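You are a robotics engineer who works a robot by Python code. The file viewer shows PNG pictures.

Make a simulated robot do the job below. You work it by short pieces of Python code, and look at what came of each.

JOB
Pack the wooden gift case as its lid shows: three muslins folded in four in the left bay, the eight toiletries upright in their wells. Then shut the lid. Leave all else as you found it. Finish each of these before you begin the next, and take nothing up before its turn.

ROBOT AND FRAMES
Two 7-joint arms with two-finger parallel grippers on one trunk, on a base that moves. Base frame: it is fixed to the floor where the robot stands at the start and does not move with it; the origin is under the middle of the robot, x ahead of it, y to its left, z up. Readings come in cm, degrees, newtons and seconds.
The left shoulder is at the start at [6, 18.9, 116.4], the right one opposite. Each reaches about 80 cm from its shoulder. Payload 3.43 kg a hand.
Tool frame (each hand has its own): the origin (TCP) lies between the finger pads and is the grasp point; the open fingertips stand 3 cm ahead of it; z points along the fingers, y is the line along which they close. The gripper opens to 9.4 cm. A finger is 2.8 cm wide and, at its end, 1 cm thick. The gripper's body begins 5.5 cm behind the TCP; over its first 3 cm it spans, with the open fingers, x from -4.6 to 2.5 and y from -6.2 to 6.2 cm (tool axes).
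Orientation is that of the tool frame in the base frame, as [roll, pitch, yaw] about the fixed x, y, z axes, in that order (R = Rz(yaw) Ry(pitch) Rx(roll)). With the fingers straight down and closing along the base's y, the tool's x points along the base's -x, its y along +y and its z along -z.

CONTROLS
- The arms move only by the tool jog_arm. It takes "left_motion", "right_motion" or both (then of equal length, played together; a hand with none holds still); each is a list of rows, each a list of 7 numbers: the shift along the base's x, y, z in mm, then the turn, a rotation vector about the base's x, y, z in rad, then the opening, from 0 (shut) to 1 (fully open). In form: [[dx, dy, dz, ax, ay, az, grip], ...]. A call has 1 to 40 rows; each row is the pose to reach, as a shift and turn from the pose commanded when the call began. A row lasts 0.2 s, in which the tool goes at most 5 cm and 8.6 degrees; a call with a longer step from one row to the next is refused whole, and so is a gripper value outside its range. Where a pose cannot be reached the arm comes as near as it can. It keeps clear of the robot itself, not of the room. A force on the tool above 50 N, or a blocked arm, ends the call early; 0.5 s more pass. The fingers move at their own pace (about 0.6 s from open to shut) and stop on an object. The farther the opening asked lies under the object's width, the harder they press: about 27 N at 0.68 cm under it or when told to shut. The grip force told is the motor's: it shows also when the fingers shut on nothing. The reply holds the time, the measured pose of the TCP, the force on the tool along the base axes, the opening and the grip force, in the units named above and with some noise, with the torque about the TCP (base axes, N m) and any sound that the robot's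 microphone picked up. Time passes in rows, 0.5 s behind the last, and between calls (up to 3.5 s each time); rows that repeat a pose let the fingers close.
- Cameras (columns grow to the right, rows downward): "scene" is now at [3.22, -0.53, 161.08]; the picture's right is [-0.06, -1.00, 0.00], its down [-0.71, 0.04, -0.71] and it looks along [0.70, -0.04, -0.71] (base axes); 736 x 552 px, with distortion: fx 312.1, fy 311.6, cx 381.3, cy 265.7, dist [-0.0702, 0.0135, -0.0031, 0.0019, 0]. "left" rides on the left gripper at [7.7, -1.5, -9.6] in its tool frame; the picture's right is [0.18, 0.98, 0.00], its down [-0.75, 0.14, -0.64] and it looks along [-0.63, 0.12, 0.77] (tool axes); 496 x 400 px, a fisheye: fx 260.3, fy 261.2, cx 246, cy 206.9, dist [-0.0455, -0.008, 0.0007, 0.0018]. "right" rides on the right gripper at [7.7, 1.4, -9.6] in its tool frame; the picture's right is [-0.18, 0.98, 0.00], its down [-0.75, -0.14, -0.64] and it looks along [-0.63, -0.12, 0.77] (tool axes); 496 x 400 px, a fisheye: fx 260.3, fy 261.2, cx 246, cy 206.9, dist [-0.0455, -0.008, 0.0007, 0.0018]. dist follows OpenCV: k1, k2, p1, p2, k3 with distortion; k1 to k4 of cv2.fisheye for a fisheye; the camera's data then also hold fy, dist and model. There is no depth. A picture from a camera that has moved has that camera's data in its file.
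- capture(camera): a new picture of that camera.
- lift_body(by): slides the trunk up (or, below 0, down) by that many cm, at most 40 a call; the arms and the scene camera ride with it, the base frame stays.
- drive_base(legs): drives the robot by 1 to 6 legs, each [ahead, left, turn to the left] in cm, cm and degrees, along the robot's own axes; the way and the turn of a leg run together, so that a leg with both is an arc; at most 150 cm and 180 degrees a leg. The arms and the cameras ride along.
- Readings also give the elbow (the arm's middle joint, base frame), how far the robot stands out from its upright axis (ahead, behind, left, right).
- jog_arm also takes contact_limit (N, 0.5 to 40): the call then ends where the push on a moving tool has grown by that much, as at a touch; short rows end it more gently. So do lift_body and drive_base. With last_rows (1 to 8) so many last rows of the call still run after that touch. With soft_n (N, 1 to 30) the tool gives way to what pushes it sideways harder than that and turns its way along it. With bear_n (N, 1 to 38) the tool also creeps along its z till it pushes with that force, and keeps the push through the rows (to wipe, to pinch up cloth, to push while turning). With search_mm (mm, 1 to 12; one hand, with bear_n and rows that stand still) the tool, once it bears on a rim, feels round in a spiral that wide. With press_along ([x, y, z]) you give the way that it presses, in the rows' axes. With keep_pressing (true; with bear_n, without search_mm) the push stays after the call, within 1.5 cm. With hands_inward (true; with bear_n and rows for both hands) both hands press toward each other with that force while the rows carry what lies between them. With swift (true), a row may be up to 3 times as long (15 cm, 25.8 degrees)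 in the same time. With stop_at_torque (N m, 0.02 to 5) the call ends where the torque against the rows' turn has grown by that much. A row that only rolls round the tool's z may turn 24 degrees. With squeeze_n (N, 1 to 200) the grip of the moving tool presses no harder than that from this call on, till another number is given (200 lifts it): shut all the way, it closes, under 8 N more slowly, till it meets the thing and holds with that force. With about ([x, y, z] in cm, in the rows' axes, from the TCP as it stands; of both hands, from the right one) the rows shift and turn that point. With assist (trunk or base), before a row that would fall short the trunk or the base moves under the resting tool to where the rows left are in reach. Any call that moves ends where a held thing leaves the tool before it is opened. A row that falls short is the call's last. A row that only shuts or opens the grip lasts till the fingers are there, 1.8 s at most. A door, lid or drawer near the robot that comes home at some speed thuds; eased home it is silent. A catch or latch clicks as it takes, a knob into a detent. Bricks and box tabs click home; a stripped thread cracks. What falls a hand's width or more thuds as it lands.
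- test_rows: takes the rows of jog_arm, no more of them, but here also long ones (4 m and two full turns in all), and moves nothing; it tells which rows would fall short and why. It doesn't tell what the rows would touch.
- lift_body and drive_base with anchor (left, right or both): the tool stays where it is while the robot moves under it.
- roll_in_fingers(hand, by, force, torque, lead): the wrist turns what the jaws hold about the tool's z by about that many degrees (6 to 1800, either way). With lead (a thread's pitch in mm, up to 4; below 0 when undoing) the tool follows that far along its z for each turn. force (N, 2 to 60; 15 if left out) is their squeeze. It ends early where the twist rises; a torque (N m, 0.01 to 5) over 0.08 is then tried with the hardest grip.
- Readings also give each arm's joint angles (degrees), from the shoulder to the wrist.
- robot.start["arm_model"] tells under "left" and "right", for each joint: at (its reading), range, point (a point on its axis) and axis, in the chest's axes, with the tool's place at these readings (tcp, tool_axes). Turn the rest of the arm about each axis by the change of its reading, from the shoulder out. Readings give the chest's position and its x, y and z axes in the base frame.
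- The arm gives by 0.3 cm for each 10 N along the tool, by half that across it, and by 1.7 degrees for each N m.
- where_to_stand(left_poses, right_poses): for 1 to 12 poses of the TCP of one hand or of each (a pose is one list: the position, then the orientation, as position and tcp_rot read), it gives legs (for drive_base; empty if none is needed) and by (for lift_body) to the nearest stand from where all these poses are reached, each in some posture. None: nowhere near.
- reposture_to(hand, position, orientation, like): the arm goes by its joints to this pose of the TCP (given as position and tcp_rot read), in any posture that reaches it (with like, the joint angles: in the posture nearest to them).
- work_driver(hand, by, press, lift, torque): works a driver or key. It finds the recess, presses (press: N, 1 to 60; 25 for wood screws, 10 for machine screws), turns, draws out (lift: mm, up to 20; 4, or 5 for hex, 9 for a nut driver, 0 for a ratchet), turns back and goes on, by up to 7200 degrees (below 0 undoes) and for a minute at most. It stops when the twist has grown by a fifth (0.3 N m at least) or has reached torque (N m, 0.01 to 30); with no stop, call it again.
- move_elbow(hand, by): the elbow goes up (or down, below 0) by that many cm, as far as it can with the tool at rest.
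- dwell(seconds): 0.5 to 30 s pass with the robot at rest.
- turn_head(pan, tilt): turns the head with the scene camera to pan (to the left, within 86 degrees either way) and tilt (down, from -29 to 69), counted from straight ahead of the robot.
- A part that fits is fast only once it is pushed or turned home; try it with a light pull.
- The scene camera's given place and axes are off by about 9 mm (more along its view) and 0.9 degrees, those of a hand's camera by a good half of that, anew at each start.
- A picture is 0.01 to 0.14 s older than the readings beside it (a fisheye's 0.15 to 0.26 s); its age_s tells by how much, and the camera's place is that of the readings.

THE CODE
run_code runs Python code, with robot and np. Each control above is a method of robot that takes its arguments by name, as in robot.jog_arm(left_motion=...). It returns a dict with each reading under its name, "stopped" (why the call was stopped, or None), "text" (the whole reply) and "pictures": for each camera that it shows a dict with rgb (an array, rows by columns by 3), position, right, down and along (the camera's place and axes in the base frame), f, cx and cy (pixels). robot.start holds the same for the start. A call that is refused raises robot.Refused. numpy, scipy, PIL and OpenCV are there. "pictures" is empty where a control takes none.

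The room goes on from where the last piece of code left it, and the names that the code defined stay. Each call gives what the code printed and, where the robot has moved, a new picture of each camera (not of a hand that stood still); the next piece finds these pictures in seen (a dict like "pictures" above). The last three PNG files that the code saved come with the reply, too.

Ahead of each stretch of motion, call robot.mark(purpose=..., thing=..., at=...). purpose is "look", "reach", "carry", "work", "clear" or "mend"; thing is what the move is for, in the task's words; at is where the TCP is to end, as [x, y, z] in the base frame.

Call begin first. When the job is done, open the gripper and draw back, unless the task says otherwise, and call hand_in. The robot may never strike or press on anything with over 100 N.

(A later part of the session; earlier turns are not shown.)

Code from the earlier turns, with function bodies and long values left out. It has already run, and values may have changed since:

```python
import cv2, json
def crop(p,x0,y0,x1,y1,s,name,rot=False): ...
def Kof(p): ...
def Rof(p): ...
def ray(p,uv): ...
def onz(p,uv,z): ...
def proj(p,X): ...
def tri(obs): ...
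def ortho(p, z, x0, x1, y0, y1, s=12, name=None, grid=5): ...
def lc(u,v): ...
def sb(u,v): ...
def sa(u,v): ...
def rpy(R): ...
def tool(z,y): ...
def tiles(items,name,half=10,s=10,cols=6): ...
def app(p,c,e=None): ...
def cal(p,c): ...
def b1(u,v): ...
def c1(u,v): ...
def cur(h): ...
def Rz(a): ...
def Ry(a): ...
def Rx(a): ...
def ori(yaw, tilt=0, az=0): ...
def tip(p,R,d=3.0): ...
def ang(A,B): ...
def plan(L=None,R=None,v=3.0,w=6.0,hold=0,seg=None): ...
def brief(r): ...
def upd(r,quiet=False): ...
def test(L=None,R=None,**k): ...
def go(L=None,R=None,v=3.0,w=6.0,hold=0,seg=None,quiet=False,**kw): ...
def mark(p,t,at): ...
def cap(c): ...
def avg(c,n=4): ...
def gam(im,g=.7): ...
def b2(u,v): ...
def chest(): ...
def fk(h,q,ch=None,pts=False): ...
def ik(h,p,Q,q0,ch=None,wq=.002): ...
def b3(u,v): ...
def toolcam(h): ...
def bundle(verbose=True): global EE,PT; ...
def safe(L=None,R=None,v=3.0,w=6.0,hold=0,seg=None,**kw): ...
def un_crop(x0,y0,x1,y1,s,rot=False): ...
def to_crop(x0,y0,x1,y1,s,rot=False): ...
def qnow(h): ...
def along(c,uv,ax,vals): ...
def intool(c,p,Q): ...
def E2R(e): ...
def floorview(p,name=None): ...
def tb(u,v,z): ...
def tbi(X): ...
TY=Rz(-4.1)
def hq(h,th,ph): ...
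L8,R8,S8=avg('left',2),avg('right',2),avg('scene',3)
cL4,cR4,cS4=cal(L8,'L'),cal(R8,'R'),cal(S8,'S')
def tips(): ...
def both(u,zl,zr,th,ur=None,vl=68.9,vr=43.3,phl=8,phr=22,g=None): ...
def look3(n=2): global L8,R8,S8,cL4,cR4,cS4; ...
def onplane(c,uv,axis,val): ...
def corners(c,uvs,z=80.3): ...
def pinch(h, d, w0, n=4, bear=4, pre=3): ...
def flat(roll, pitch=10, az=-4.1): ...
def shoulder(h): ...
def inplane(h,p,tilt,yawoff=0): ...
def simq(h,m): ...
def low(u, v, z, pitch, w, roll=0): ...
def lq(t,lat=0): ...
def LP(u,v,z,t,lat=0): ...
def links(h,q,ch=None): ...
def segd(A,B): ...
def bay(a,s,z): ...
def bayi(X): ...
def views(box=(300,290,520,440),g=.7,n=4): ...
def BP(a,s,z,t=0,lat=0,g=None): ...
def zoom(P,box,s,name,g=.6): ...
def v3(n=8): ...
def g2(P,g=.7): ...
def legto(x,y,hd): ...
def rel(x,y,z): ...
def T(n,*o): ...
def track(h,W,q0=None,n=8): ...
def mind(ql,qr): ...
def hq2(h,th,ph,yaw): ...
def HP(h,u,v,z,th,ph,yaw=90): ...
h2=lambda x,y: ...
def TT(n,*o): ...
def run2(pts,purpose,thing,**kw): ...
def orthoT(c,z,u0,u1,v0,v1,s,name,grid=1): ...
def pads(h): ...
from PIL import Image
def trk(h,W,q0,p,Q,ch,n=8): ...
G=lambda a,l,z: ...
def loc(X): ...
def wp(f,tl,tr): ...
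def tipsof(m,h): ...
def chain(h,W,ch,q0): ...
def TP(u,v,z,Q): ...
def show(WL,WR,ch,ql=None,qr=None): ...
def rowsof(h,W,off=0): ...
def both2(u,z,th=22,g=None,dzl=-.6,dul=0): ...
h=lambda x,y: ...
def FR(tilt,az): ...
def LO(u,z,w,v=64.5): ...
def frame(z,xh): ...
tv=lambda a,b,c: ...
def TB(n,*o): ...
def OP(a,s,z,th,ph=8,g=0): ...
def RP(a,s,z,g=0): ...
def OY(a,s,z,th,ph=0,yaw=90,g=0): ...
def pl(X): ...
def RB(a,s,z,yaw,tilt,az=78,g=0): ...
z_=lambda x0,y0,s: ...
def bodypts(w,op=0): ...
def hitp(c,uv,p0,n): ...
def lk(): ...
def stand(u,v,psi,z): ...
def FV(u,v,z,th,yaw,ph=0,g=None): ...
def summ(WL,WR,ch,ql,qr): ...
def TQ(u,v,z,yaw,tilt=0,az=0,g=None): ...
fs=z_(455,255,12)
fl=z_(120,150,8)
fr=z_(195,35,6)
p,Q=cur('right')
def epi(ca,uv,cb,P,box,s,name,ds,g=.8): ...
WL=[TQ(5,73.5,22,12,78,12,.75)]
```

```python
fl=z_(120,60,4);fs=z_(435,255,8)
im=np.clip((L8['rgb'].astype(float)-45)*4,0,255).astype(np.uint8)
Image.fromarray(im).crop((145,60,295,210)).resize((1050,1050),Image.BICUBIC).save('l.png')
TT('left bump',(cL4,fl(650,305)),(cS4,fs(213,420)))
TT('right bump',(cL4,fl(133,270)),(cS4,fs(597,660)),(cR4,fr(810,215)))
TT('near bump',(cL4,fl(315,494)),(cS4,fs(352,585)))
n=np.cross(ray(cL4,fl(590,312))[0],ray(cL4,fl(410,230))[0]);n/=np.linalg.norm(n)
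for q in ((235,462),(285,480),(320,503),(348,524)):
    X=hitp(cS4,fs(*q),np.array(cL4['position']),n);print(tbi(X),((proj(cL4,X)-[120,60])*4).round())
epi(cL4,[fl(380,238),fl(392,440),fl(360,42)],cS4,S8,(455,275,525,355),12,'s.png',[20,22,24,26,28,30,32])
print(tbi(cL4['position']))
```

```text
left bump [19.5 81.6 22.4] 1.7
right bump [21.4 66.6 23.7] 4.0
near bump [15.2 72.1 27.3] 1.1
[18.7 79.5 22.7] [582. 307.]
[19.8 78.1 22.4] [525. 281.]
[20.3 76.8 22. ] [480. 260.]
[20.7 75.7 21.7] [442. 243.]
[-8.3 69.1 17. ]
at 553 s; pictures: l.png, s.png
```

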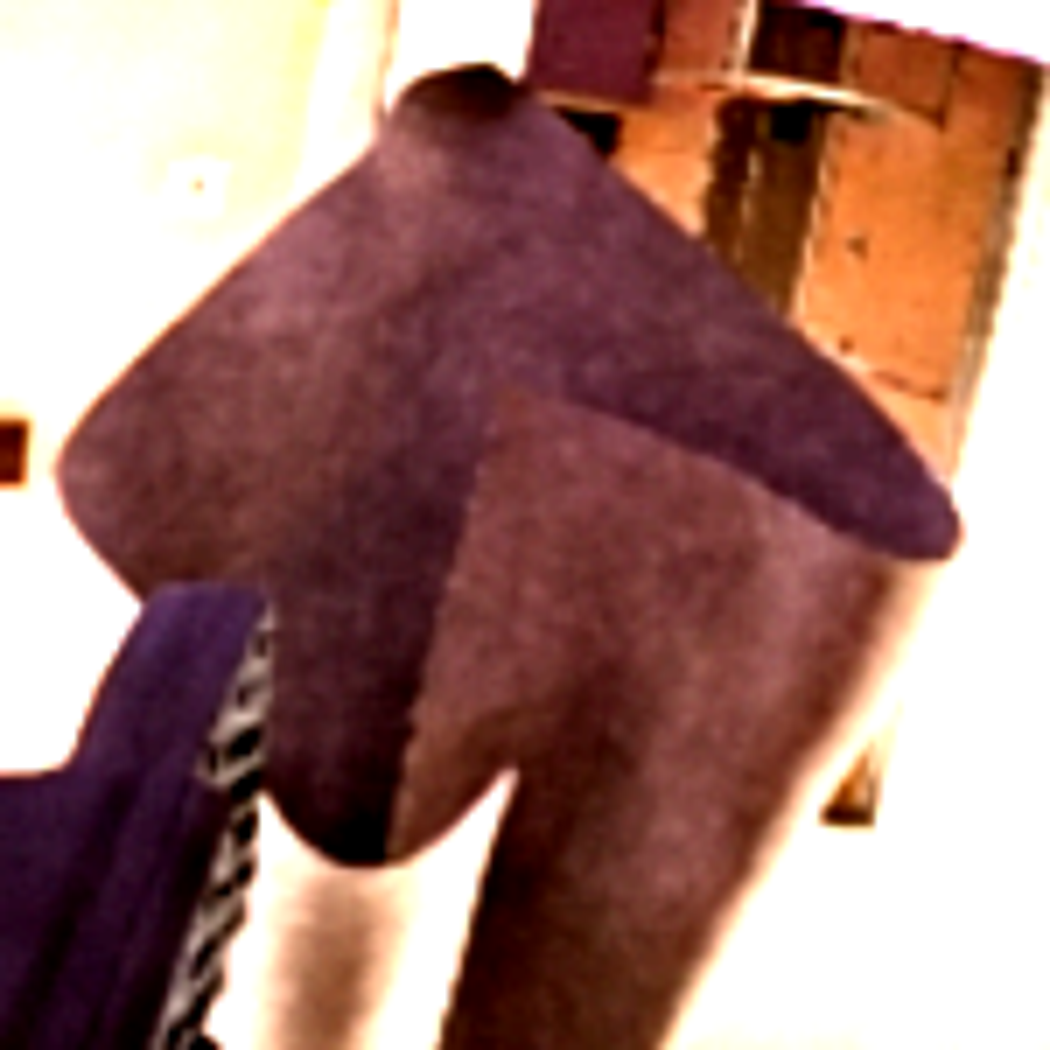

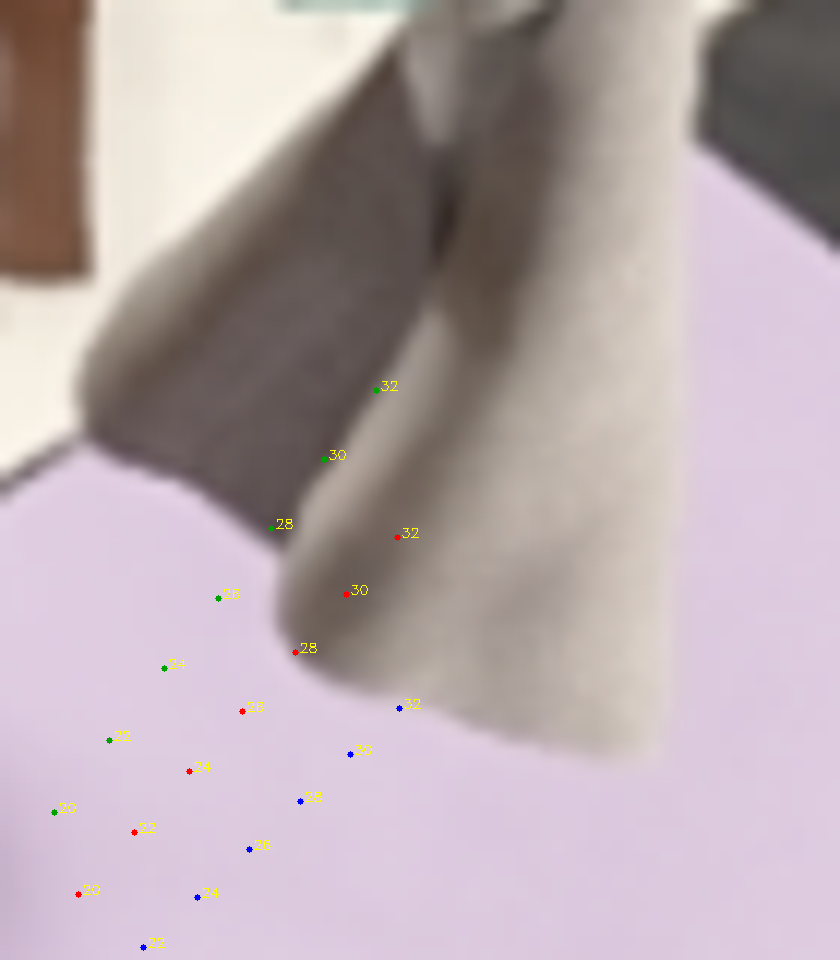

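```python
c=chest()
for zt,tl in ((56,30),(62,45),(66,55)):
    WR=[TQ(17,76,(44.5+zt)/2,140,(10+tl)/2,48),TQ(16,77,zt,100,tl,50)]
    print('R',zt,tl,chain('right',[w[:2] for w in WR],c,qnow('right'))[-1])
    for tilt in (115,125,135):
      for az in (15,30):
        WL=[TQ(4,72,zt-34,az,100,az),TQ(17,74,zt-26,az,tilt,az)]
        o=chain('left',[w[:2] for w in WL],c,qnow('left'));print('   ',tilt,az,o[-1],mind(o[-1][0],chain('right',[w[:2] for w in WR],c,qnow('right'))[-1][0])[0])
```

```text
R 56 30 (array([ 12.,   8.,  -6., 106.,   1.,  42., -53.]), 0)
    115 15 (array([-52.,  76.,  53.,  18.,   7., -83.,  -4.]), 0) 23.3
    115 30 (array([-59.,  81.,  47.,  16.,  26., -83., -17.]), 0) 19.7
    125 15 (array([-52.,  95.,  36.,  12.,   6., -87.,  -4.]), 0) 24.0
    125 30 (array([-58., 101.,  27.,  11.,  23., -87., -18.]), 0) 21.4
    135 15 (array([-51., 127., -12.,  20.,   5., -89.,  -5.]), 0.57) 25.7
    135 30 (array([-56., 127., -12.,  20.,  18., -91., -19.]), 1.37) 23.8
R 62 45 (array([ 12.,  -1.,  -7., 113.,   3.,  31., -54.]), 0)
    115 15 (array([-52.,  59.,  63.,  25.,   7., -82.,  -4.]), 0) 23.3
    115 30 (array([-59.,  63.,  58.,  23.,  26., -83., -17.]), 0) 19.5
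    125 15 (array([-52.,  74.,  52.,  17.,   6., -88.,  -4.]), 0) 23.3
    125 30 (array([-58.,  79.,  46.,  16.,  23., -89., -17.]), 0) 20.1
    135 15 (array([-51.,  94.,  32.,  11.,   5., -92.,  -4.]), 0) 24.1
    135 30 (array([-56., 100.,  23.,  11.,  18., -92., -19.]), 0) 21.9
R 66 55 (array([ 12.,  -5.,  -8., 116.,   5.,  23., -57.]), 0)
    115 15 (array([-52.,  49.,  67.,  29.,   7., -80.,  -4.]), 0) 23.3
    115 30 (array([-59.,  53.,  62.,  28.,  27., -82., -17.]), 0) 19.5
    125 15 (array([-52.,  63.,  58.,  21.,   6., -88.,  -4.]), 0) 23.3
    125 30 (array([-58.,  67.,  53.,  20.,  23., -89., -17.]), 0) 20.0
    135 15 (array([-51.,  80.,  44.,  14.,   5., -93.,  -4.]), 0) 23.8
    135 30 (array([-56.,  84.,  37.,  14.,  18., -94., -18.]), 0) 21.1
at 553 s; pictures: none, as the robot has not moved
```

```python
WR=[TQ(15,76.5,53,138,27,48),TQ(12.5,78,62,100,44,50)]
WL=[TQ(2,71,23,14,100,14,.65),TQ(2,68.5,26,15,122,15,.55)]
show([w[:2] for w in WL],[w[:2] for w in WR],chest())
mark('reach','white muslin',WL[-1][0])
safe(L=WL,R=WR,v=2.2,w=6,hold=4)
look3(8)
zoom(L8,(120,30,380,285),4,'l.png',.55)
zoom(S8,(410,200,540,390),5,'s.png',.8);zoom(R8,(100,0,400,260),3,'r.png',.9)
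```

```text
[-54  52  86  38   8 -96  -1] 0 [ 10   8  -5 109  -1  40 -88] 0 23.1
   [ -58   72   75   23   13 -112   -3] 0 [  5  -3  -8 114  -6  32 -42] 0 22.2
NOT RUN: left hand would fall short: row 10, 11, 12, 13, 14, 15, 16, 17, 18, 19 (row 10: the arm would meet the robot's body; short by 0.4 cm and 3.0 degrees; the last pose is in reach with the trunk moved by -10.0 cm; with assist the robot looks for a place from which the rows are in reach)
Traceback (most recent call last):
  File "code284", line 5, in <module>
    safe(L=WL,R=WR,v=2.2,w=6,hold=4)
    ~~~~^^^^^^^^^^^^^^^^^^^^^^^^^^^^
  File "code20", line 5, in safe
    print('NOT RUN:',t);raise RuntimeError('reach')
                        ^^^^^^^^^^^^^^^^^^^^^^^^^^^
RuntimeError: reach
at 553 s; pictures: scene
```

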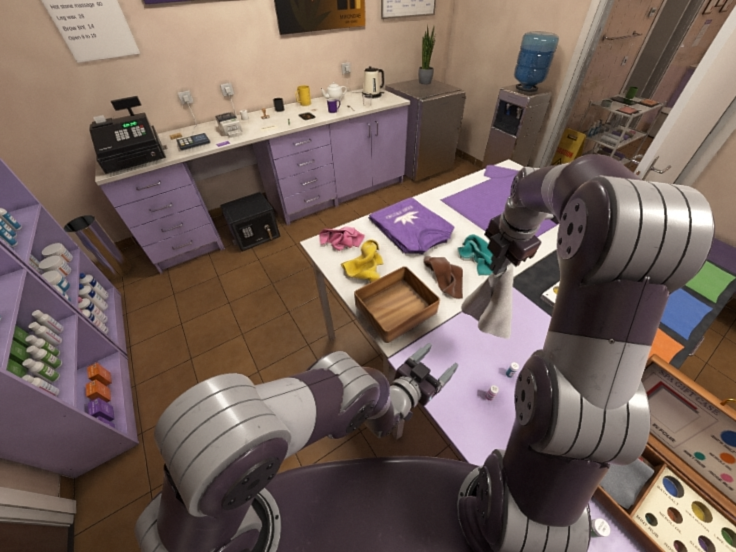

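```python
for zt,tl,ut in ((64,50,16),):
  WR=[TQ(17,76.5,54,138,30,48),TQ(ut,79,zt,100,tl,50)]
  for w in (TQ(7,71,29,15,115,15,.55),TQ(9,71,30,15,120,15,.55),TQ(15,73,37,15,120,15,.55),TQ(15,73,37,15,128,15,.55),TQ(17,73,37,15,130,15,.55)):
    WL=[TQ(6,72,25,14,98,14,.65),w]
    print(chain('left',[x[:2] for x in WL],chest(),qnow('left'))[-1],robot.test_rows(**plan(L=WL,R=WR,v=2.5))['text'][:200])
```

```text
(array([-55.,  59.,  77.,  28.,   9., -99.,  -3.]), 0) every row is in reach
(array([ -55.,   67.,   70.,   23.,    9., -100.,   -4.]), 0) every row is in reach
(array([-53.,  58.,  66.,  24.,   7., -89.,  -4.]), 0) every row is in reach
(array([-52.,  71.,  57.,  17.,   6., -94.,  -4.]), 0) every row is in reach
(array([-53.,  80.,  47.,  14.,   6., -91.,  -5.]), 0) every row is in reach
at 553 s; pictures: scene
```

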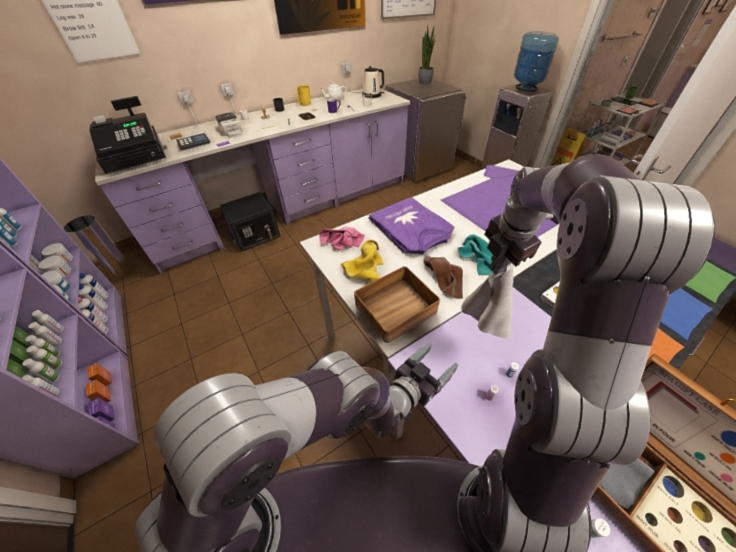

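```python
WL=[TQ(5.5,72,24,14,98,14,.65),TQ(7,71,28.5,15,115,15,.55)]
mark('reach','white muslin',WL[-1][0])
safe(L=WL,R=WR,v=2.2,w=6,hold=4)
look3(8)
zoom(L8,(120,30,380,285),4,'l.png',.55)
zoom(S8,(410,170,560,390),5,'s.png',.8);zoom(R8,(100,0,400,260),3,'r.png',.9)
```

```text
left [38.14, 53.31, 107.29] [-0.3, 65.4, 10.7] F [0.1, 0.4, -0.1] w 5.19 0.1 q [-54.8, 62.0, 66.4, 41.2, 9.6, -104.4, -1.8]
right [48.88, 59.37, 145.99] [-138.0, 29.4, -72.3] F [0.2, 0.0, -0.9] w 0.18 26.8 q [9.8, -1.1, -6.6, 110.5, 0.9, 27.5, -51.1]
t 558.1 base [-0.96, 33.65, 55.4] stopped None ["left joints allow a turn about the tool's z of: [170.0, -110.0]", "right joints allow a turn about the tool's z of: [220.0, -120.0]", 'stops so far: 2, the hardest at 50 N']
at 559 s; pictures: scene, right, left, l.png, s.png, r.png
```

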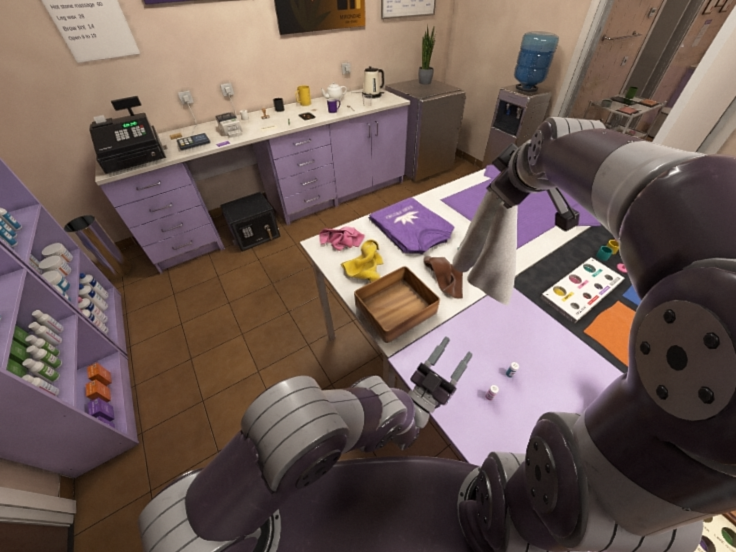

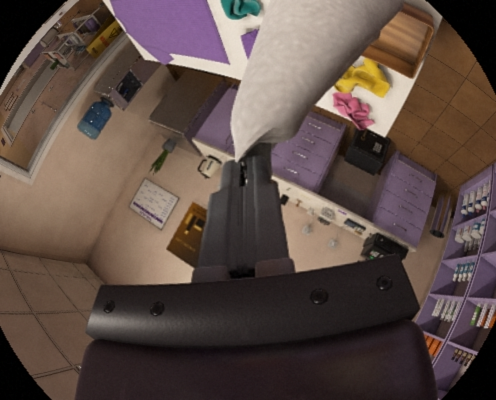

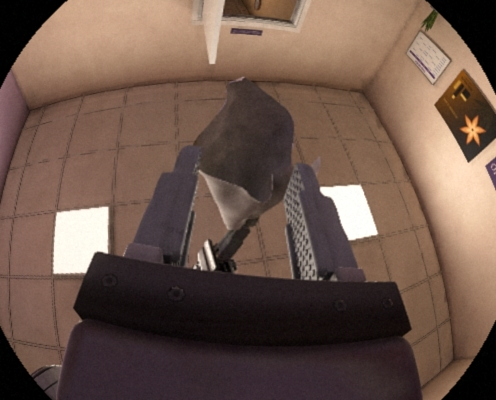

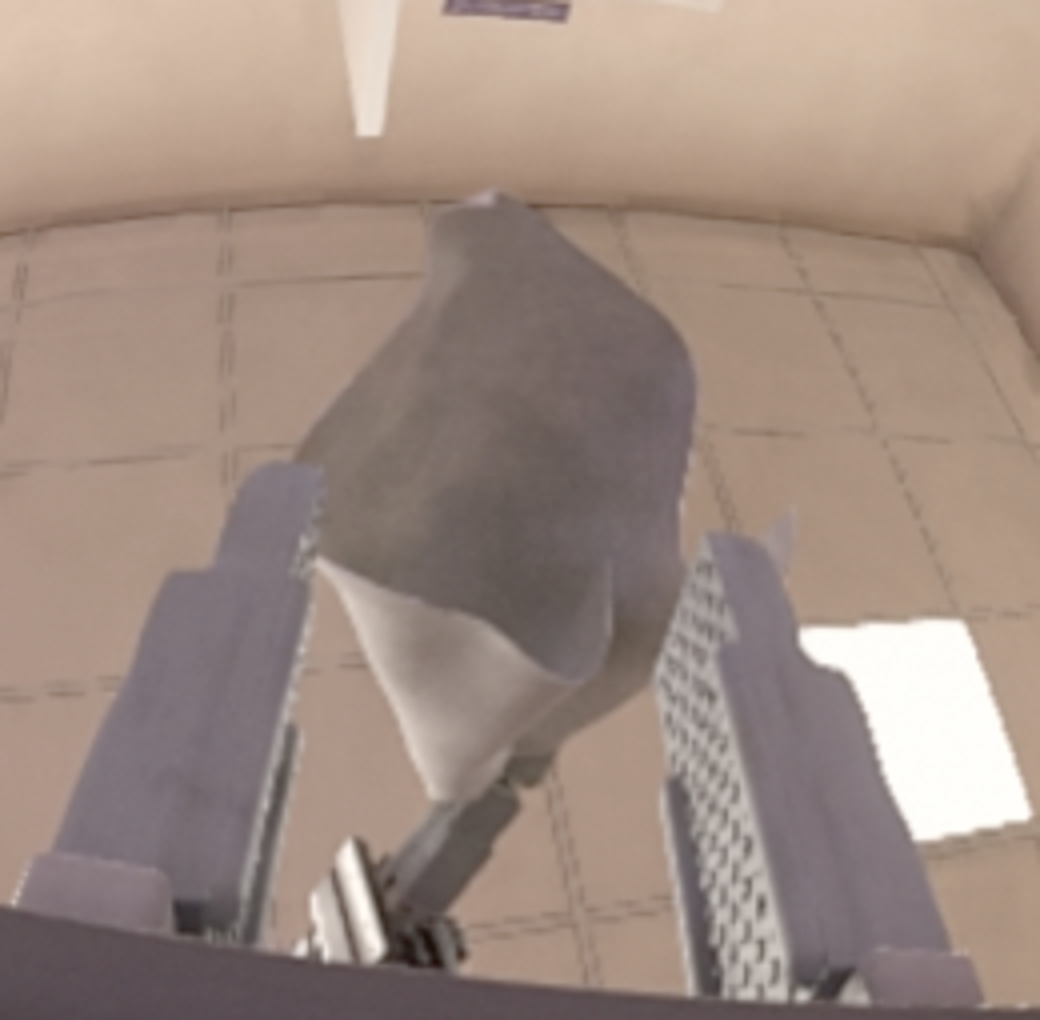

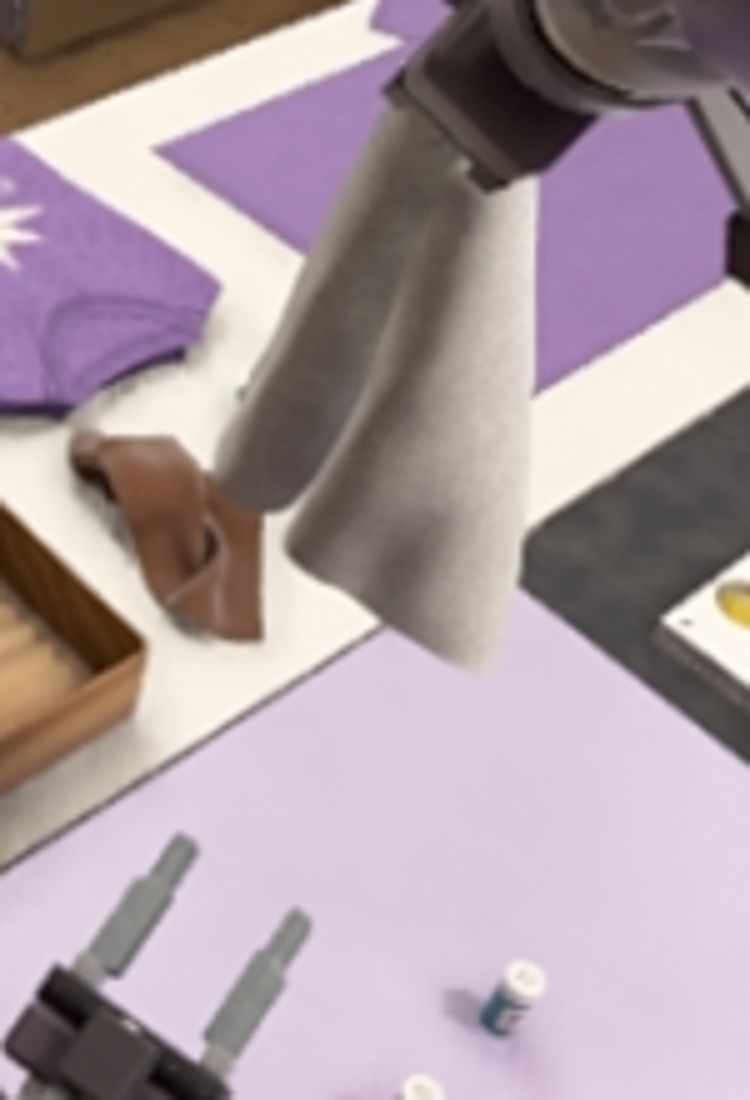

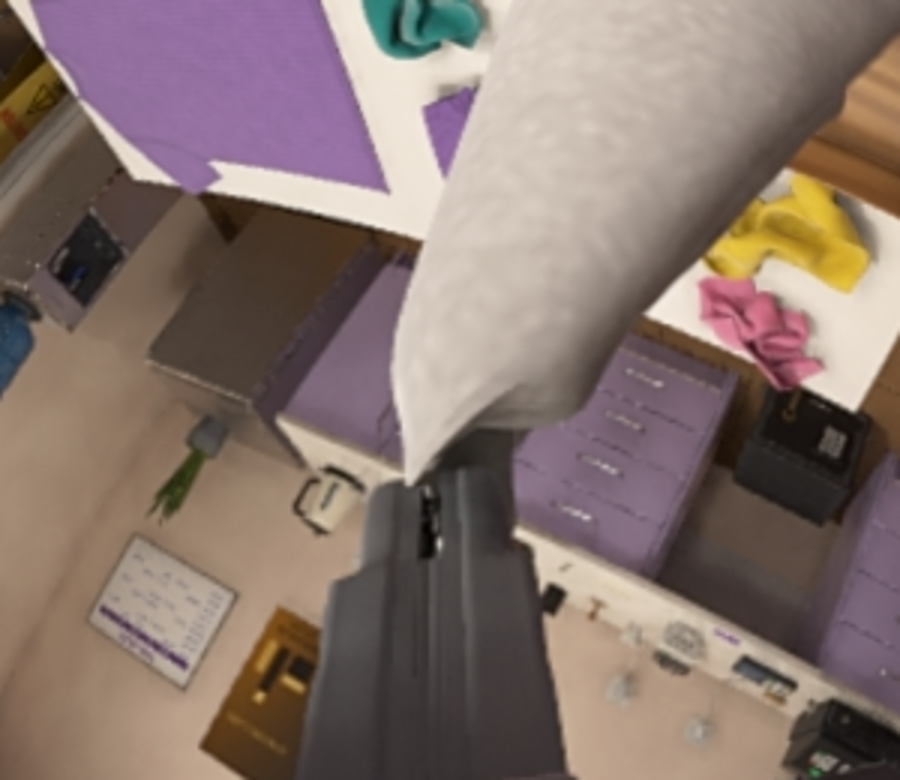

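```python
look3(8)
fl=z_(120,30,4);fs=z_(410,170,5)
TT('right bump',(cL4,fl(292,490)),(cS4,fs(485,672)))
TT('near bump',(cL4,fl(575,682)),(cS4,fs(287,545)))
TT('left lobe',(cL4,fl(690,640)),(cS4,fs(255,510)))
epi(cL4,[fl(792,512),fl(490,190),fl(610,555)],cS4,S8,(440,190,530,320),8,'s.png',[22,24,26,28,30,32,34,36])
im=np.clip((L8['rgb'].astype(float)-45)*3,0,255).astype(np.uint8)
Image.fromarray(im).crop((180,65,340,245)).resize((960,1080),Image.BICUBIC).save('l.png')
print(tbi(cL4['position']));tips()
for q in ((792,512),(490,190),(610,555)): print([tbi(np.array(cL4['position'])+t*ray(cL4,fl(*q))[0]) for t in (26,30,34)])
```

```text
right bump [16.7 68.8 39.4] 0.8
near bump [11.8 77.  43.3] 1.4
left lobe [12.6 80.3 42.3] 1.9
[-0.6 67.6 16.3]
left tip [ 7.  71.1 28.5]
right tip [16.1 79.  64. ]
[array([12. , 80.6, 34.9]), array([14. , 82.6, 37.8]), array([15.9, 84.6, 40.7])]
[array([19.7, 73.7, 31.4]), array([22.8, 74.7, 33.7]), array([25.9, 75.6, 36. ])]
[array([12.4, 76.4, 37.1]), array([14.4, 77.8, 40.2]), array([16.4, 79.1, 43.4])]
at 559 s; pictures: s.png, l.png
```

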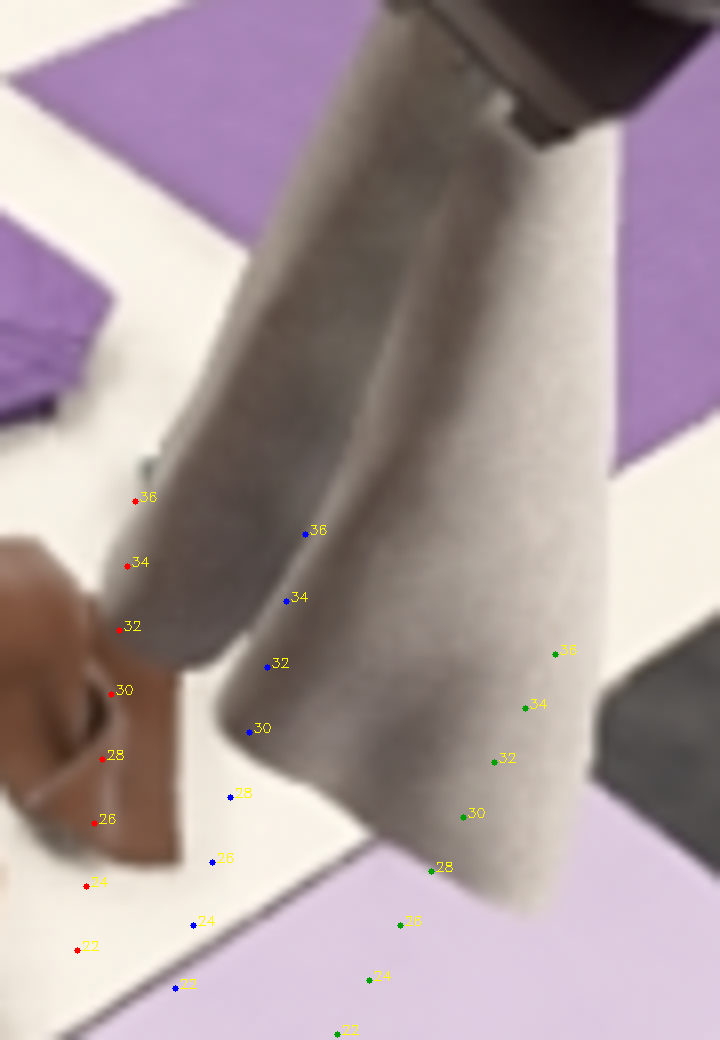

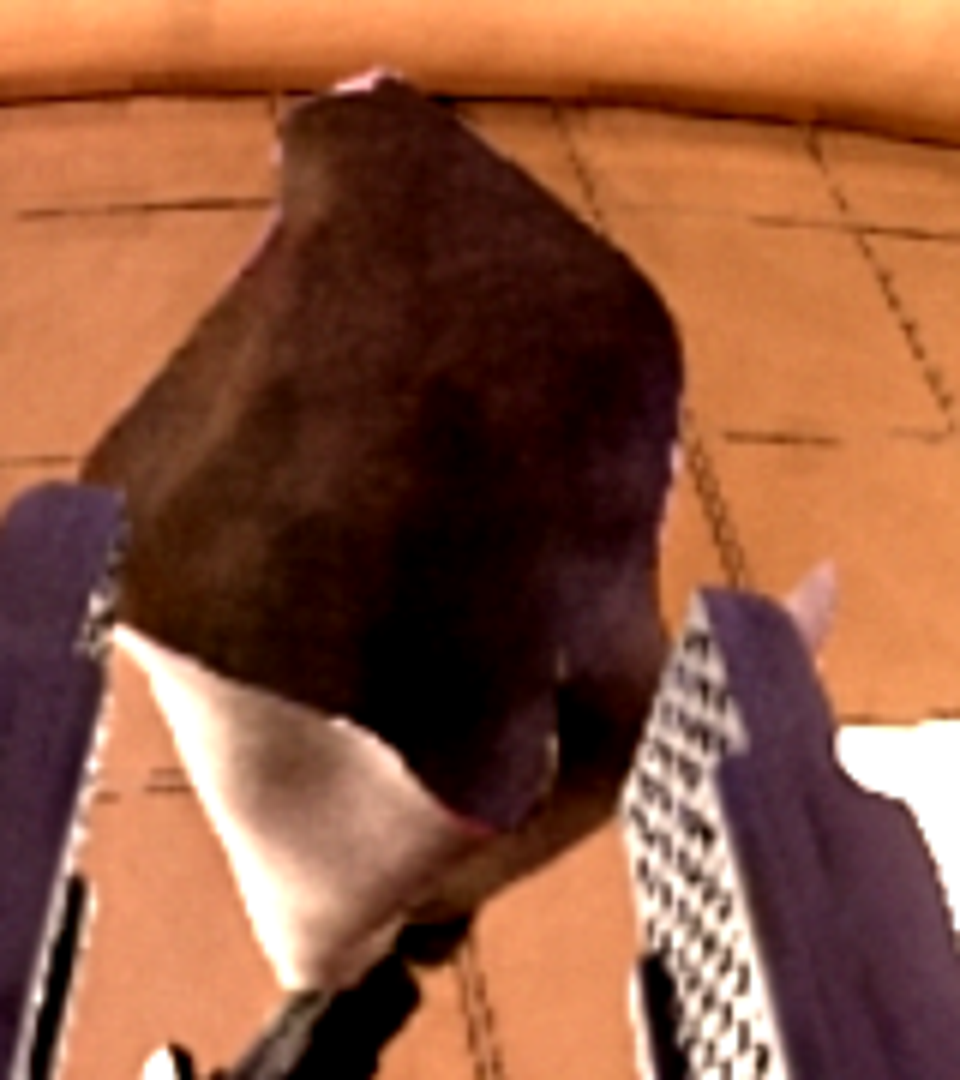

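```python
WR=[TQ(14,81,67,58,50,8)]
WL=[TQ(8.5,69.5,29.5,26,119,26,.5)]
show([w[:2] for w in WL],[w[:2] for w in WR],chest())
mark('reach','white muslin',WL[-1][0])
safe(L=WL,R=WR,v=2.2,w=5,hold=5)
look3(8)
zoom(L8,(150,40,350,260),5,'l.png',.55)
zoom(S8,(410,170,560,390),5,'s.png',.8)
```

```text
[ -63   69   59   35   26 -104   -8] 0 [-11  11 -12 102 -51  55  30] 4.32 17.8
NOT RUN: right hand would fall short: row 8, 9, 10, 11, 12, 13, 14, 15 (row 8: joint 6 at its end (1 is at the shoulder); short by 0.7 cm and 6.0 degrees; another posture of the arm reaches the last pose; with assist the robot looks for a place from which the rows are in reach)
Traceback (most recent call last):
  File "code288", line 5, in <module>
    safe(L=WL,R=WR,v=2.2,w=5,hold=5)
    ~~~~^^^^^^^^^^^^^^^^^^^^^^^^^^^^
  File "code20", line 5, in safe
    print('NOT RUN:',t);raise RuntimeError('reach')
                        ^^^^^^^^^^^^^^^^^^^^^^^^^^^
RuntimeError: reach
at 559 s; pictures: scene
```

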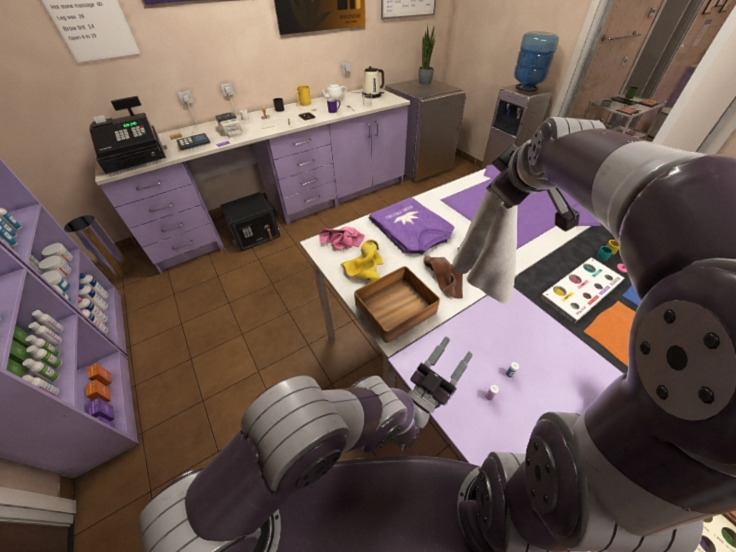

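```python
for wr in (TQ(16,80,67,62,52,28),TQ(17,79,67,62,52,20),TQ(16,80,67,60,55,25)):
  for wl in (TQ(10,69,29.5,30,119,30,.5),TQ(18,73,38,32,127,32,.5)):
    show([wl[:2]],[wr[:2]],chest());print(robot.test_rows(**plan(L=[wl],R=[wr],v=2.5))['text'][:200])
```

```text
[ -66   73   54   32   32 -102  -12] 0 [ -5   4  -8 102 -42  45  23] 0 16.1
left hand would fall short: row 6, 7 (row 6: the arm would meet the robot's body; short by 0.7 cm and 3.0 degrees; the last pose is in reach with the trunk moved by -10.0 cm; with assist the robot loo
   [-59  80  37  23  25 -91 -20] 0 [ -5   4  -8 102 -42  45  23] 0 19.5
every row is in reach
   [ -66   73   54   32   32 -102  -12] 0 [ -6   6  -7  99 -46  51  24] 0 16.1
left hand would fall short: row 6, 7 (row 6: the arm would meet the robot's body; short by 0.7 cm and 3.0 degrees; the last pose is in reach with the trunk moved by -10.0 cm; with assist the robot loo
   [-59  80  37  23  25 -91 -20] 0 [ -6   6  -7  99 -46  51  24] 0 19.5
every row is in reach
   [ -66   73   54   32   32 -102  -12] 0 [ -7   3  -6 103 -50  46  32] 0 16.1
left hand would fall short: row 7, 8 (row 7: the arm would meet the robot's body; short by 0.6 cm and 2.0 degrees; the last pose is in reach with the trunk moved by -10.0 cm; with assist the robot loo
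   [-59  80  37  23  25 -91 -20] 0 [ -7   3  -6 103 -50  46  32] 0 19.5
every row is in reach
at 559 s; pictures: scene
```

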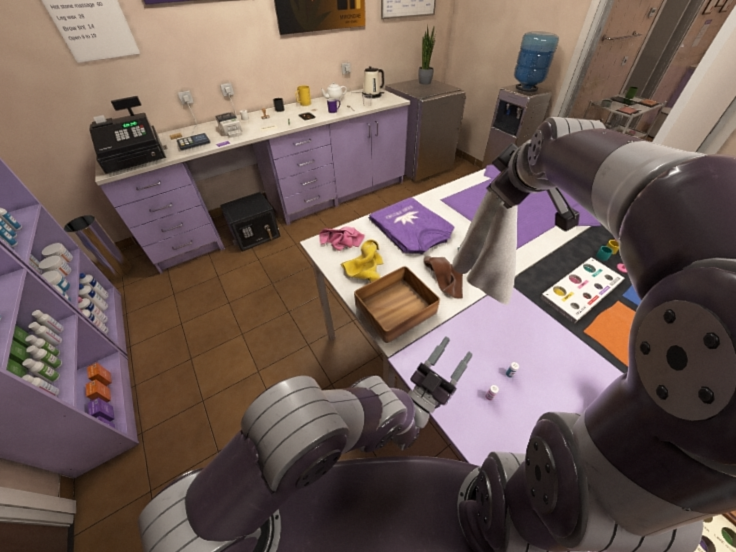

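```python
WR=[TQ(16,81,67.5,60,54,24)]
WL=[TQ(11,70.5,31,27,118,27,.5)]
mark('reach','white muslin',WL[-1][0])
safe(L=WL,R=WR,v=2.2,w=5,hold=5)
look3(8)
zoom(L8,(150,40,350,260),5,'l.png',.55)
zoom(S8,(410,170,560,390),5,'s.png',.8)
```

```text
left [42.36, 51.92, 109.59] [0.3, 61.8, 23.1] F [0.1, 0.1, -0.3] w 4.89 0.0 q [-62.1, 69.1, 50.2, 42.5, 26.2, -102.1, -9.1]
right [48.24, 62.26, 149.2] [-140.8, 40.8, -108.8] F [0.1, 0.1, -0.9] w 0.18 26.9 q [-8.2, 5.9, -7.2, 99.0, -48.1, 48.9, 29.3]
t 562.2 base [-0.96, 33.65, 55.4] stopped None ["left joints allow a turn about the tool's z of: [160.0, 0.0]", "right joints allow a turn about the tool's z of: [140.0, -200.0]", 'stops so far: 2, the hardest at 50 N']
at 563 s; pictures: scene, right, left, l.png, s.png
```

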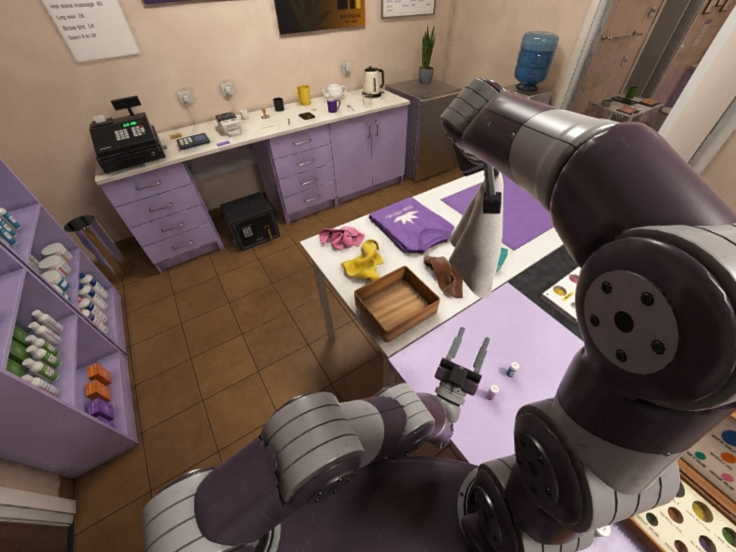

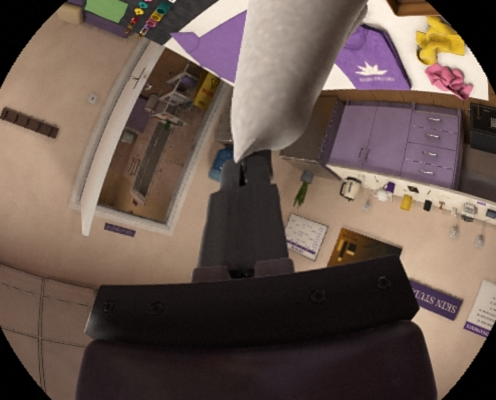

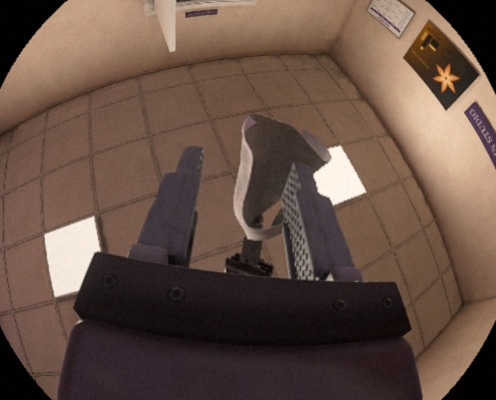

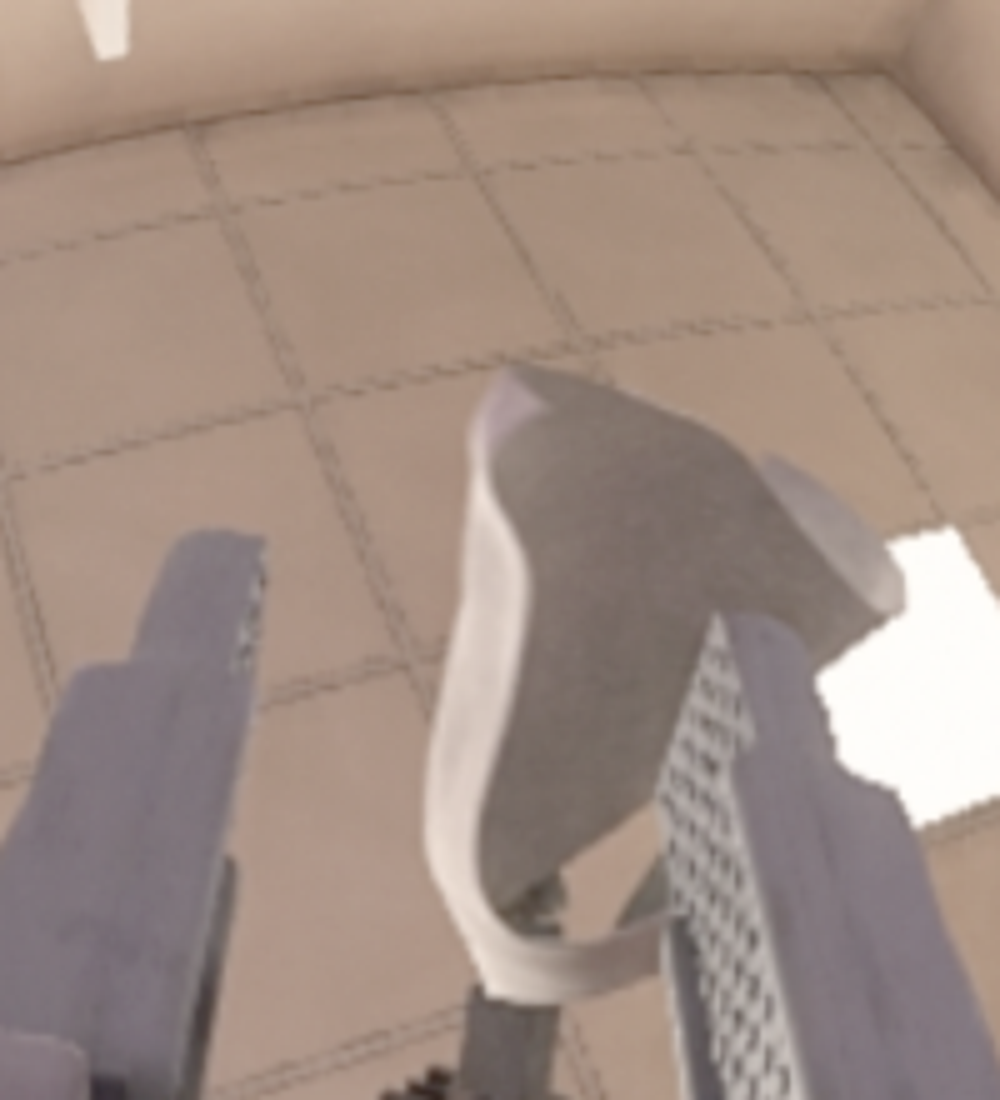

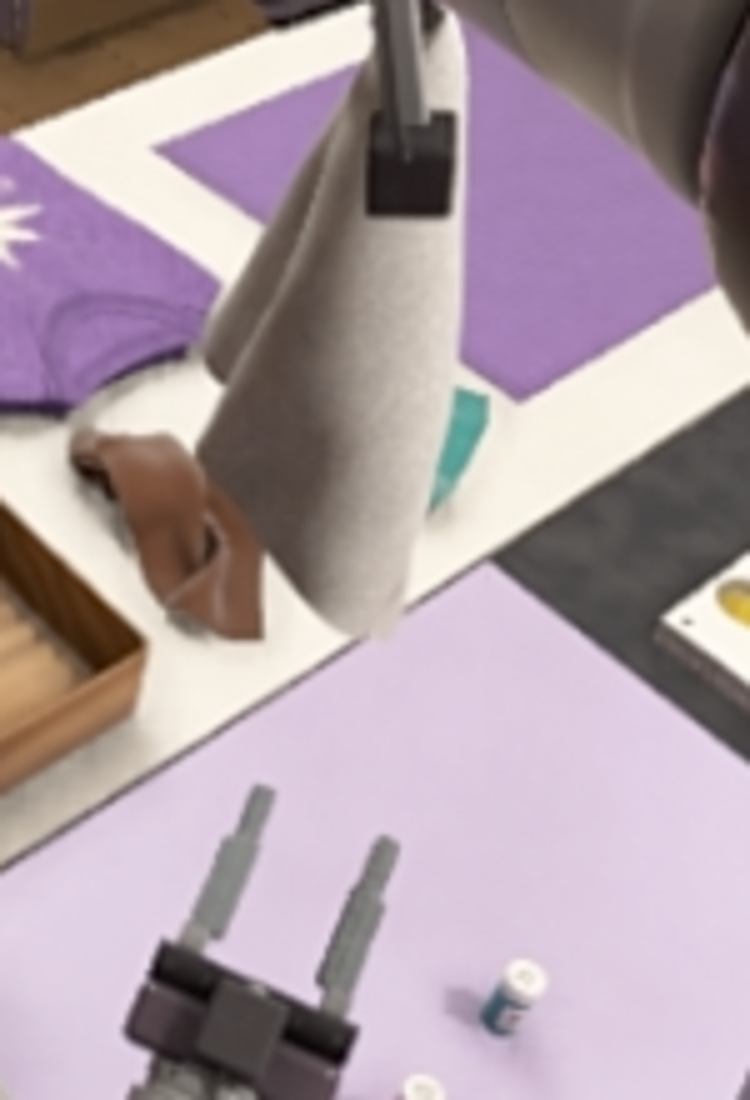

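```python
fl=z_(150,40,5);fs=z_(410,170,5)
X=TT('C',(cL4,fl(492,405)),(cS4,fs(385,637)))
TT('near turn',(cL4,fl(560,935)),(cS4,fs(280,565)))
p,Q=cur('left');print(((X-p)@Q).round(1))
epi(cL4,[fl(495,400),fl(530,580),fl(720,430)],cS4,S8,(445,245,515,335),11,'s.png',[20,22,24,26,28,30])
for q in ((495,400),(530,580),(720,430),(600,380)): print([tbi(np.array(cL4['position'])+t*ray(cL4,fl(*q))[0]) for t in (22,25,28)])
```

```text
C [17.7 74.3 35.4] 0.1
near turn [10.  75.2 44.5] 6.7
[-0.2  0.3 11.8]
[array([17.2, 74. , 34.7]), array([18.9, 75.1, 36.9]), array([20.6, 76.2, 39.2])]
[array([14.6, 73.9, 36.4]), array([16. , 75. , 38.9]), array([17.3, 76.1, 41.3])]
[array([15.3, 77.2, 34.1]), array([16.8, 78.8, 36.2]), array([18.2, 80.3, 38.4])]
[array([16.8, 75.6, 34.1]), array([18.4, 77. , 36.3]), array([20. , 78.3, 38.4])]
at 563 s; pictures: s.png
```

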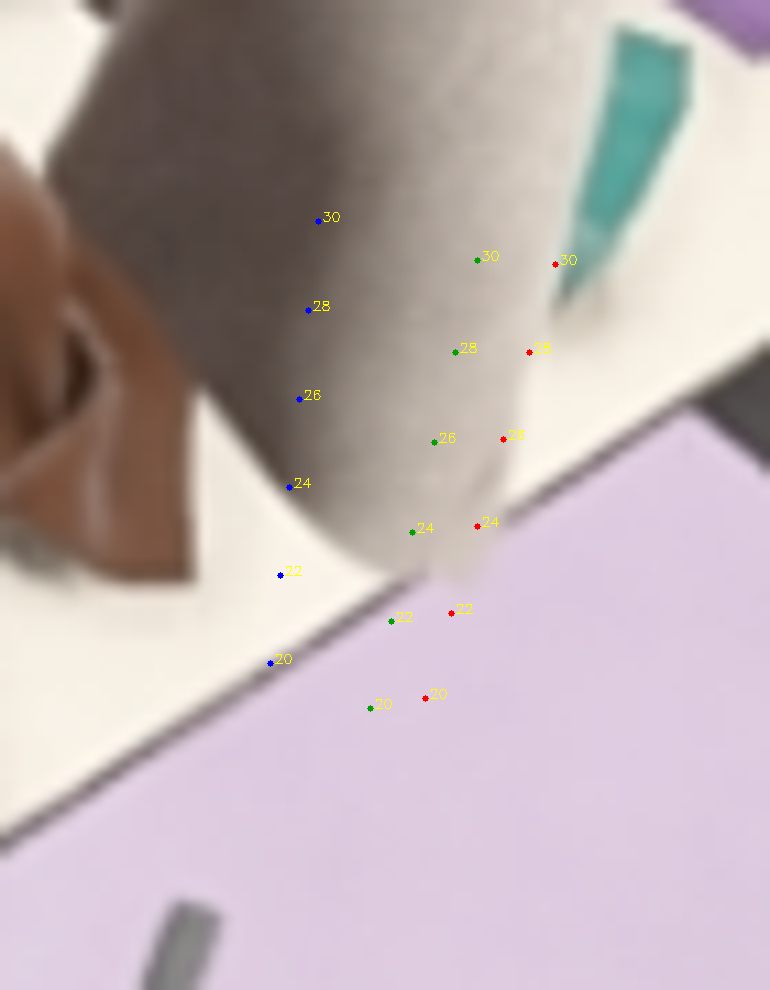

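```python
Q=TY@ori(30,127,30);Cf=tb(17.7,74.4,34.4);P=Cf-Q@np.array([1.2,-0.35,0.2])
print(tbi(P+3*Q[:,2]))
mark('reach','white muslin',P)
safe(L=[(P,Q,.48)],v=1.8,w=4,hold=1)
look3(8)
zoom(L8,(170,90,330,270),6,'l.png',.55)
zoom(S8,(445,255,515,345),11,'s.png',.8)
```

```text
[18.8 75.5 37. ]
left [50.8, 56.24, 115.2] [-0.1, 53.0, 25.7] F [0.0, 0.0, 0.0] w 4.59 0.2 q [-55.8, 85.6, 26.3, 29.5, 20.5, -91.5, -15.8]
right [48.24, 62.24, 149.21] [-140.8, 40.8, -108.8] F [0.1, -0.1, -0.9] w 0.18 26.7 q [-8.2, 5.8, -7.2, 99.5, -48.4, 48.6, 29.8]
t 565.1 base [-0.97, 33.65, 55.4] stopped None ["left joints allow a turn about the tool's z of: [150.0, -60.0]", 'stops so far: 2, the hardest at 50 N']
at 565 s; pictures: scene, left, l.png, s.png
```

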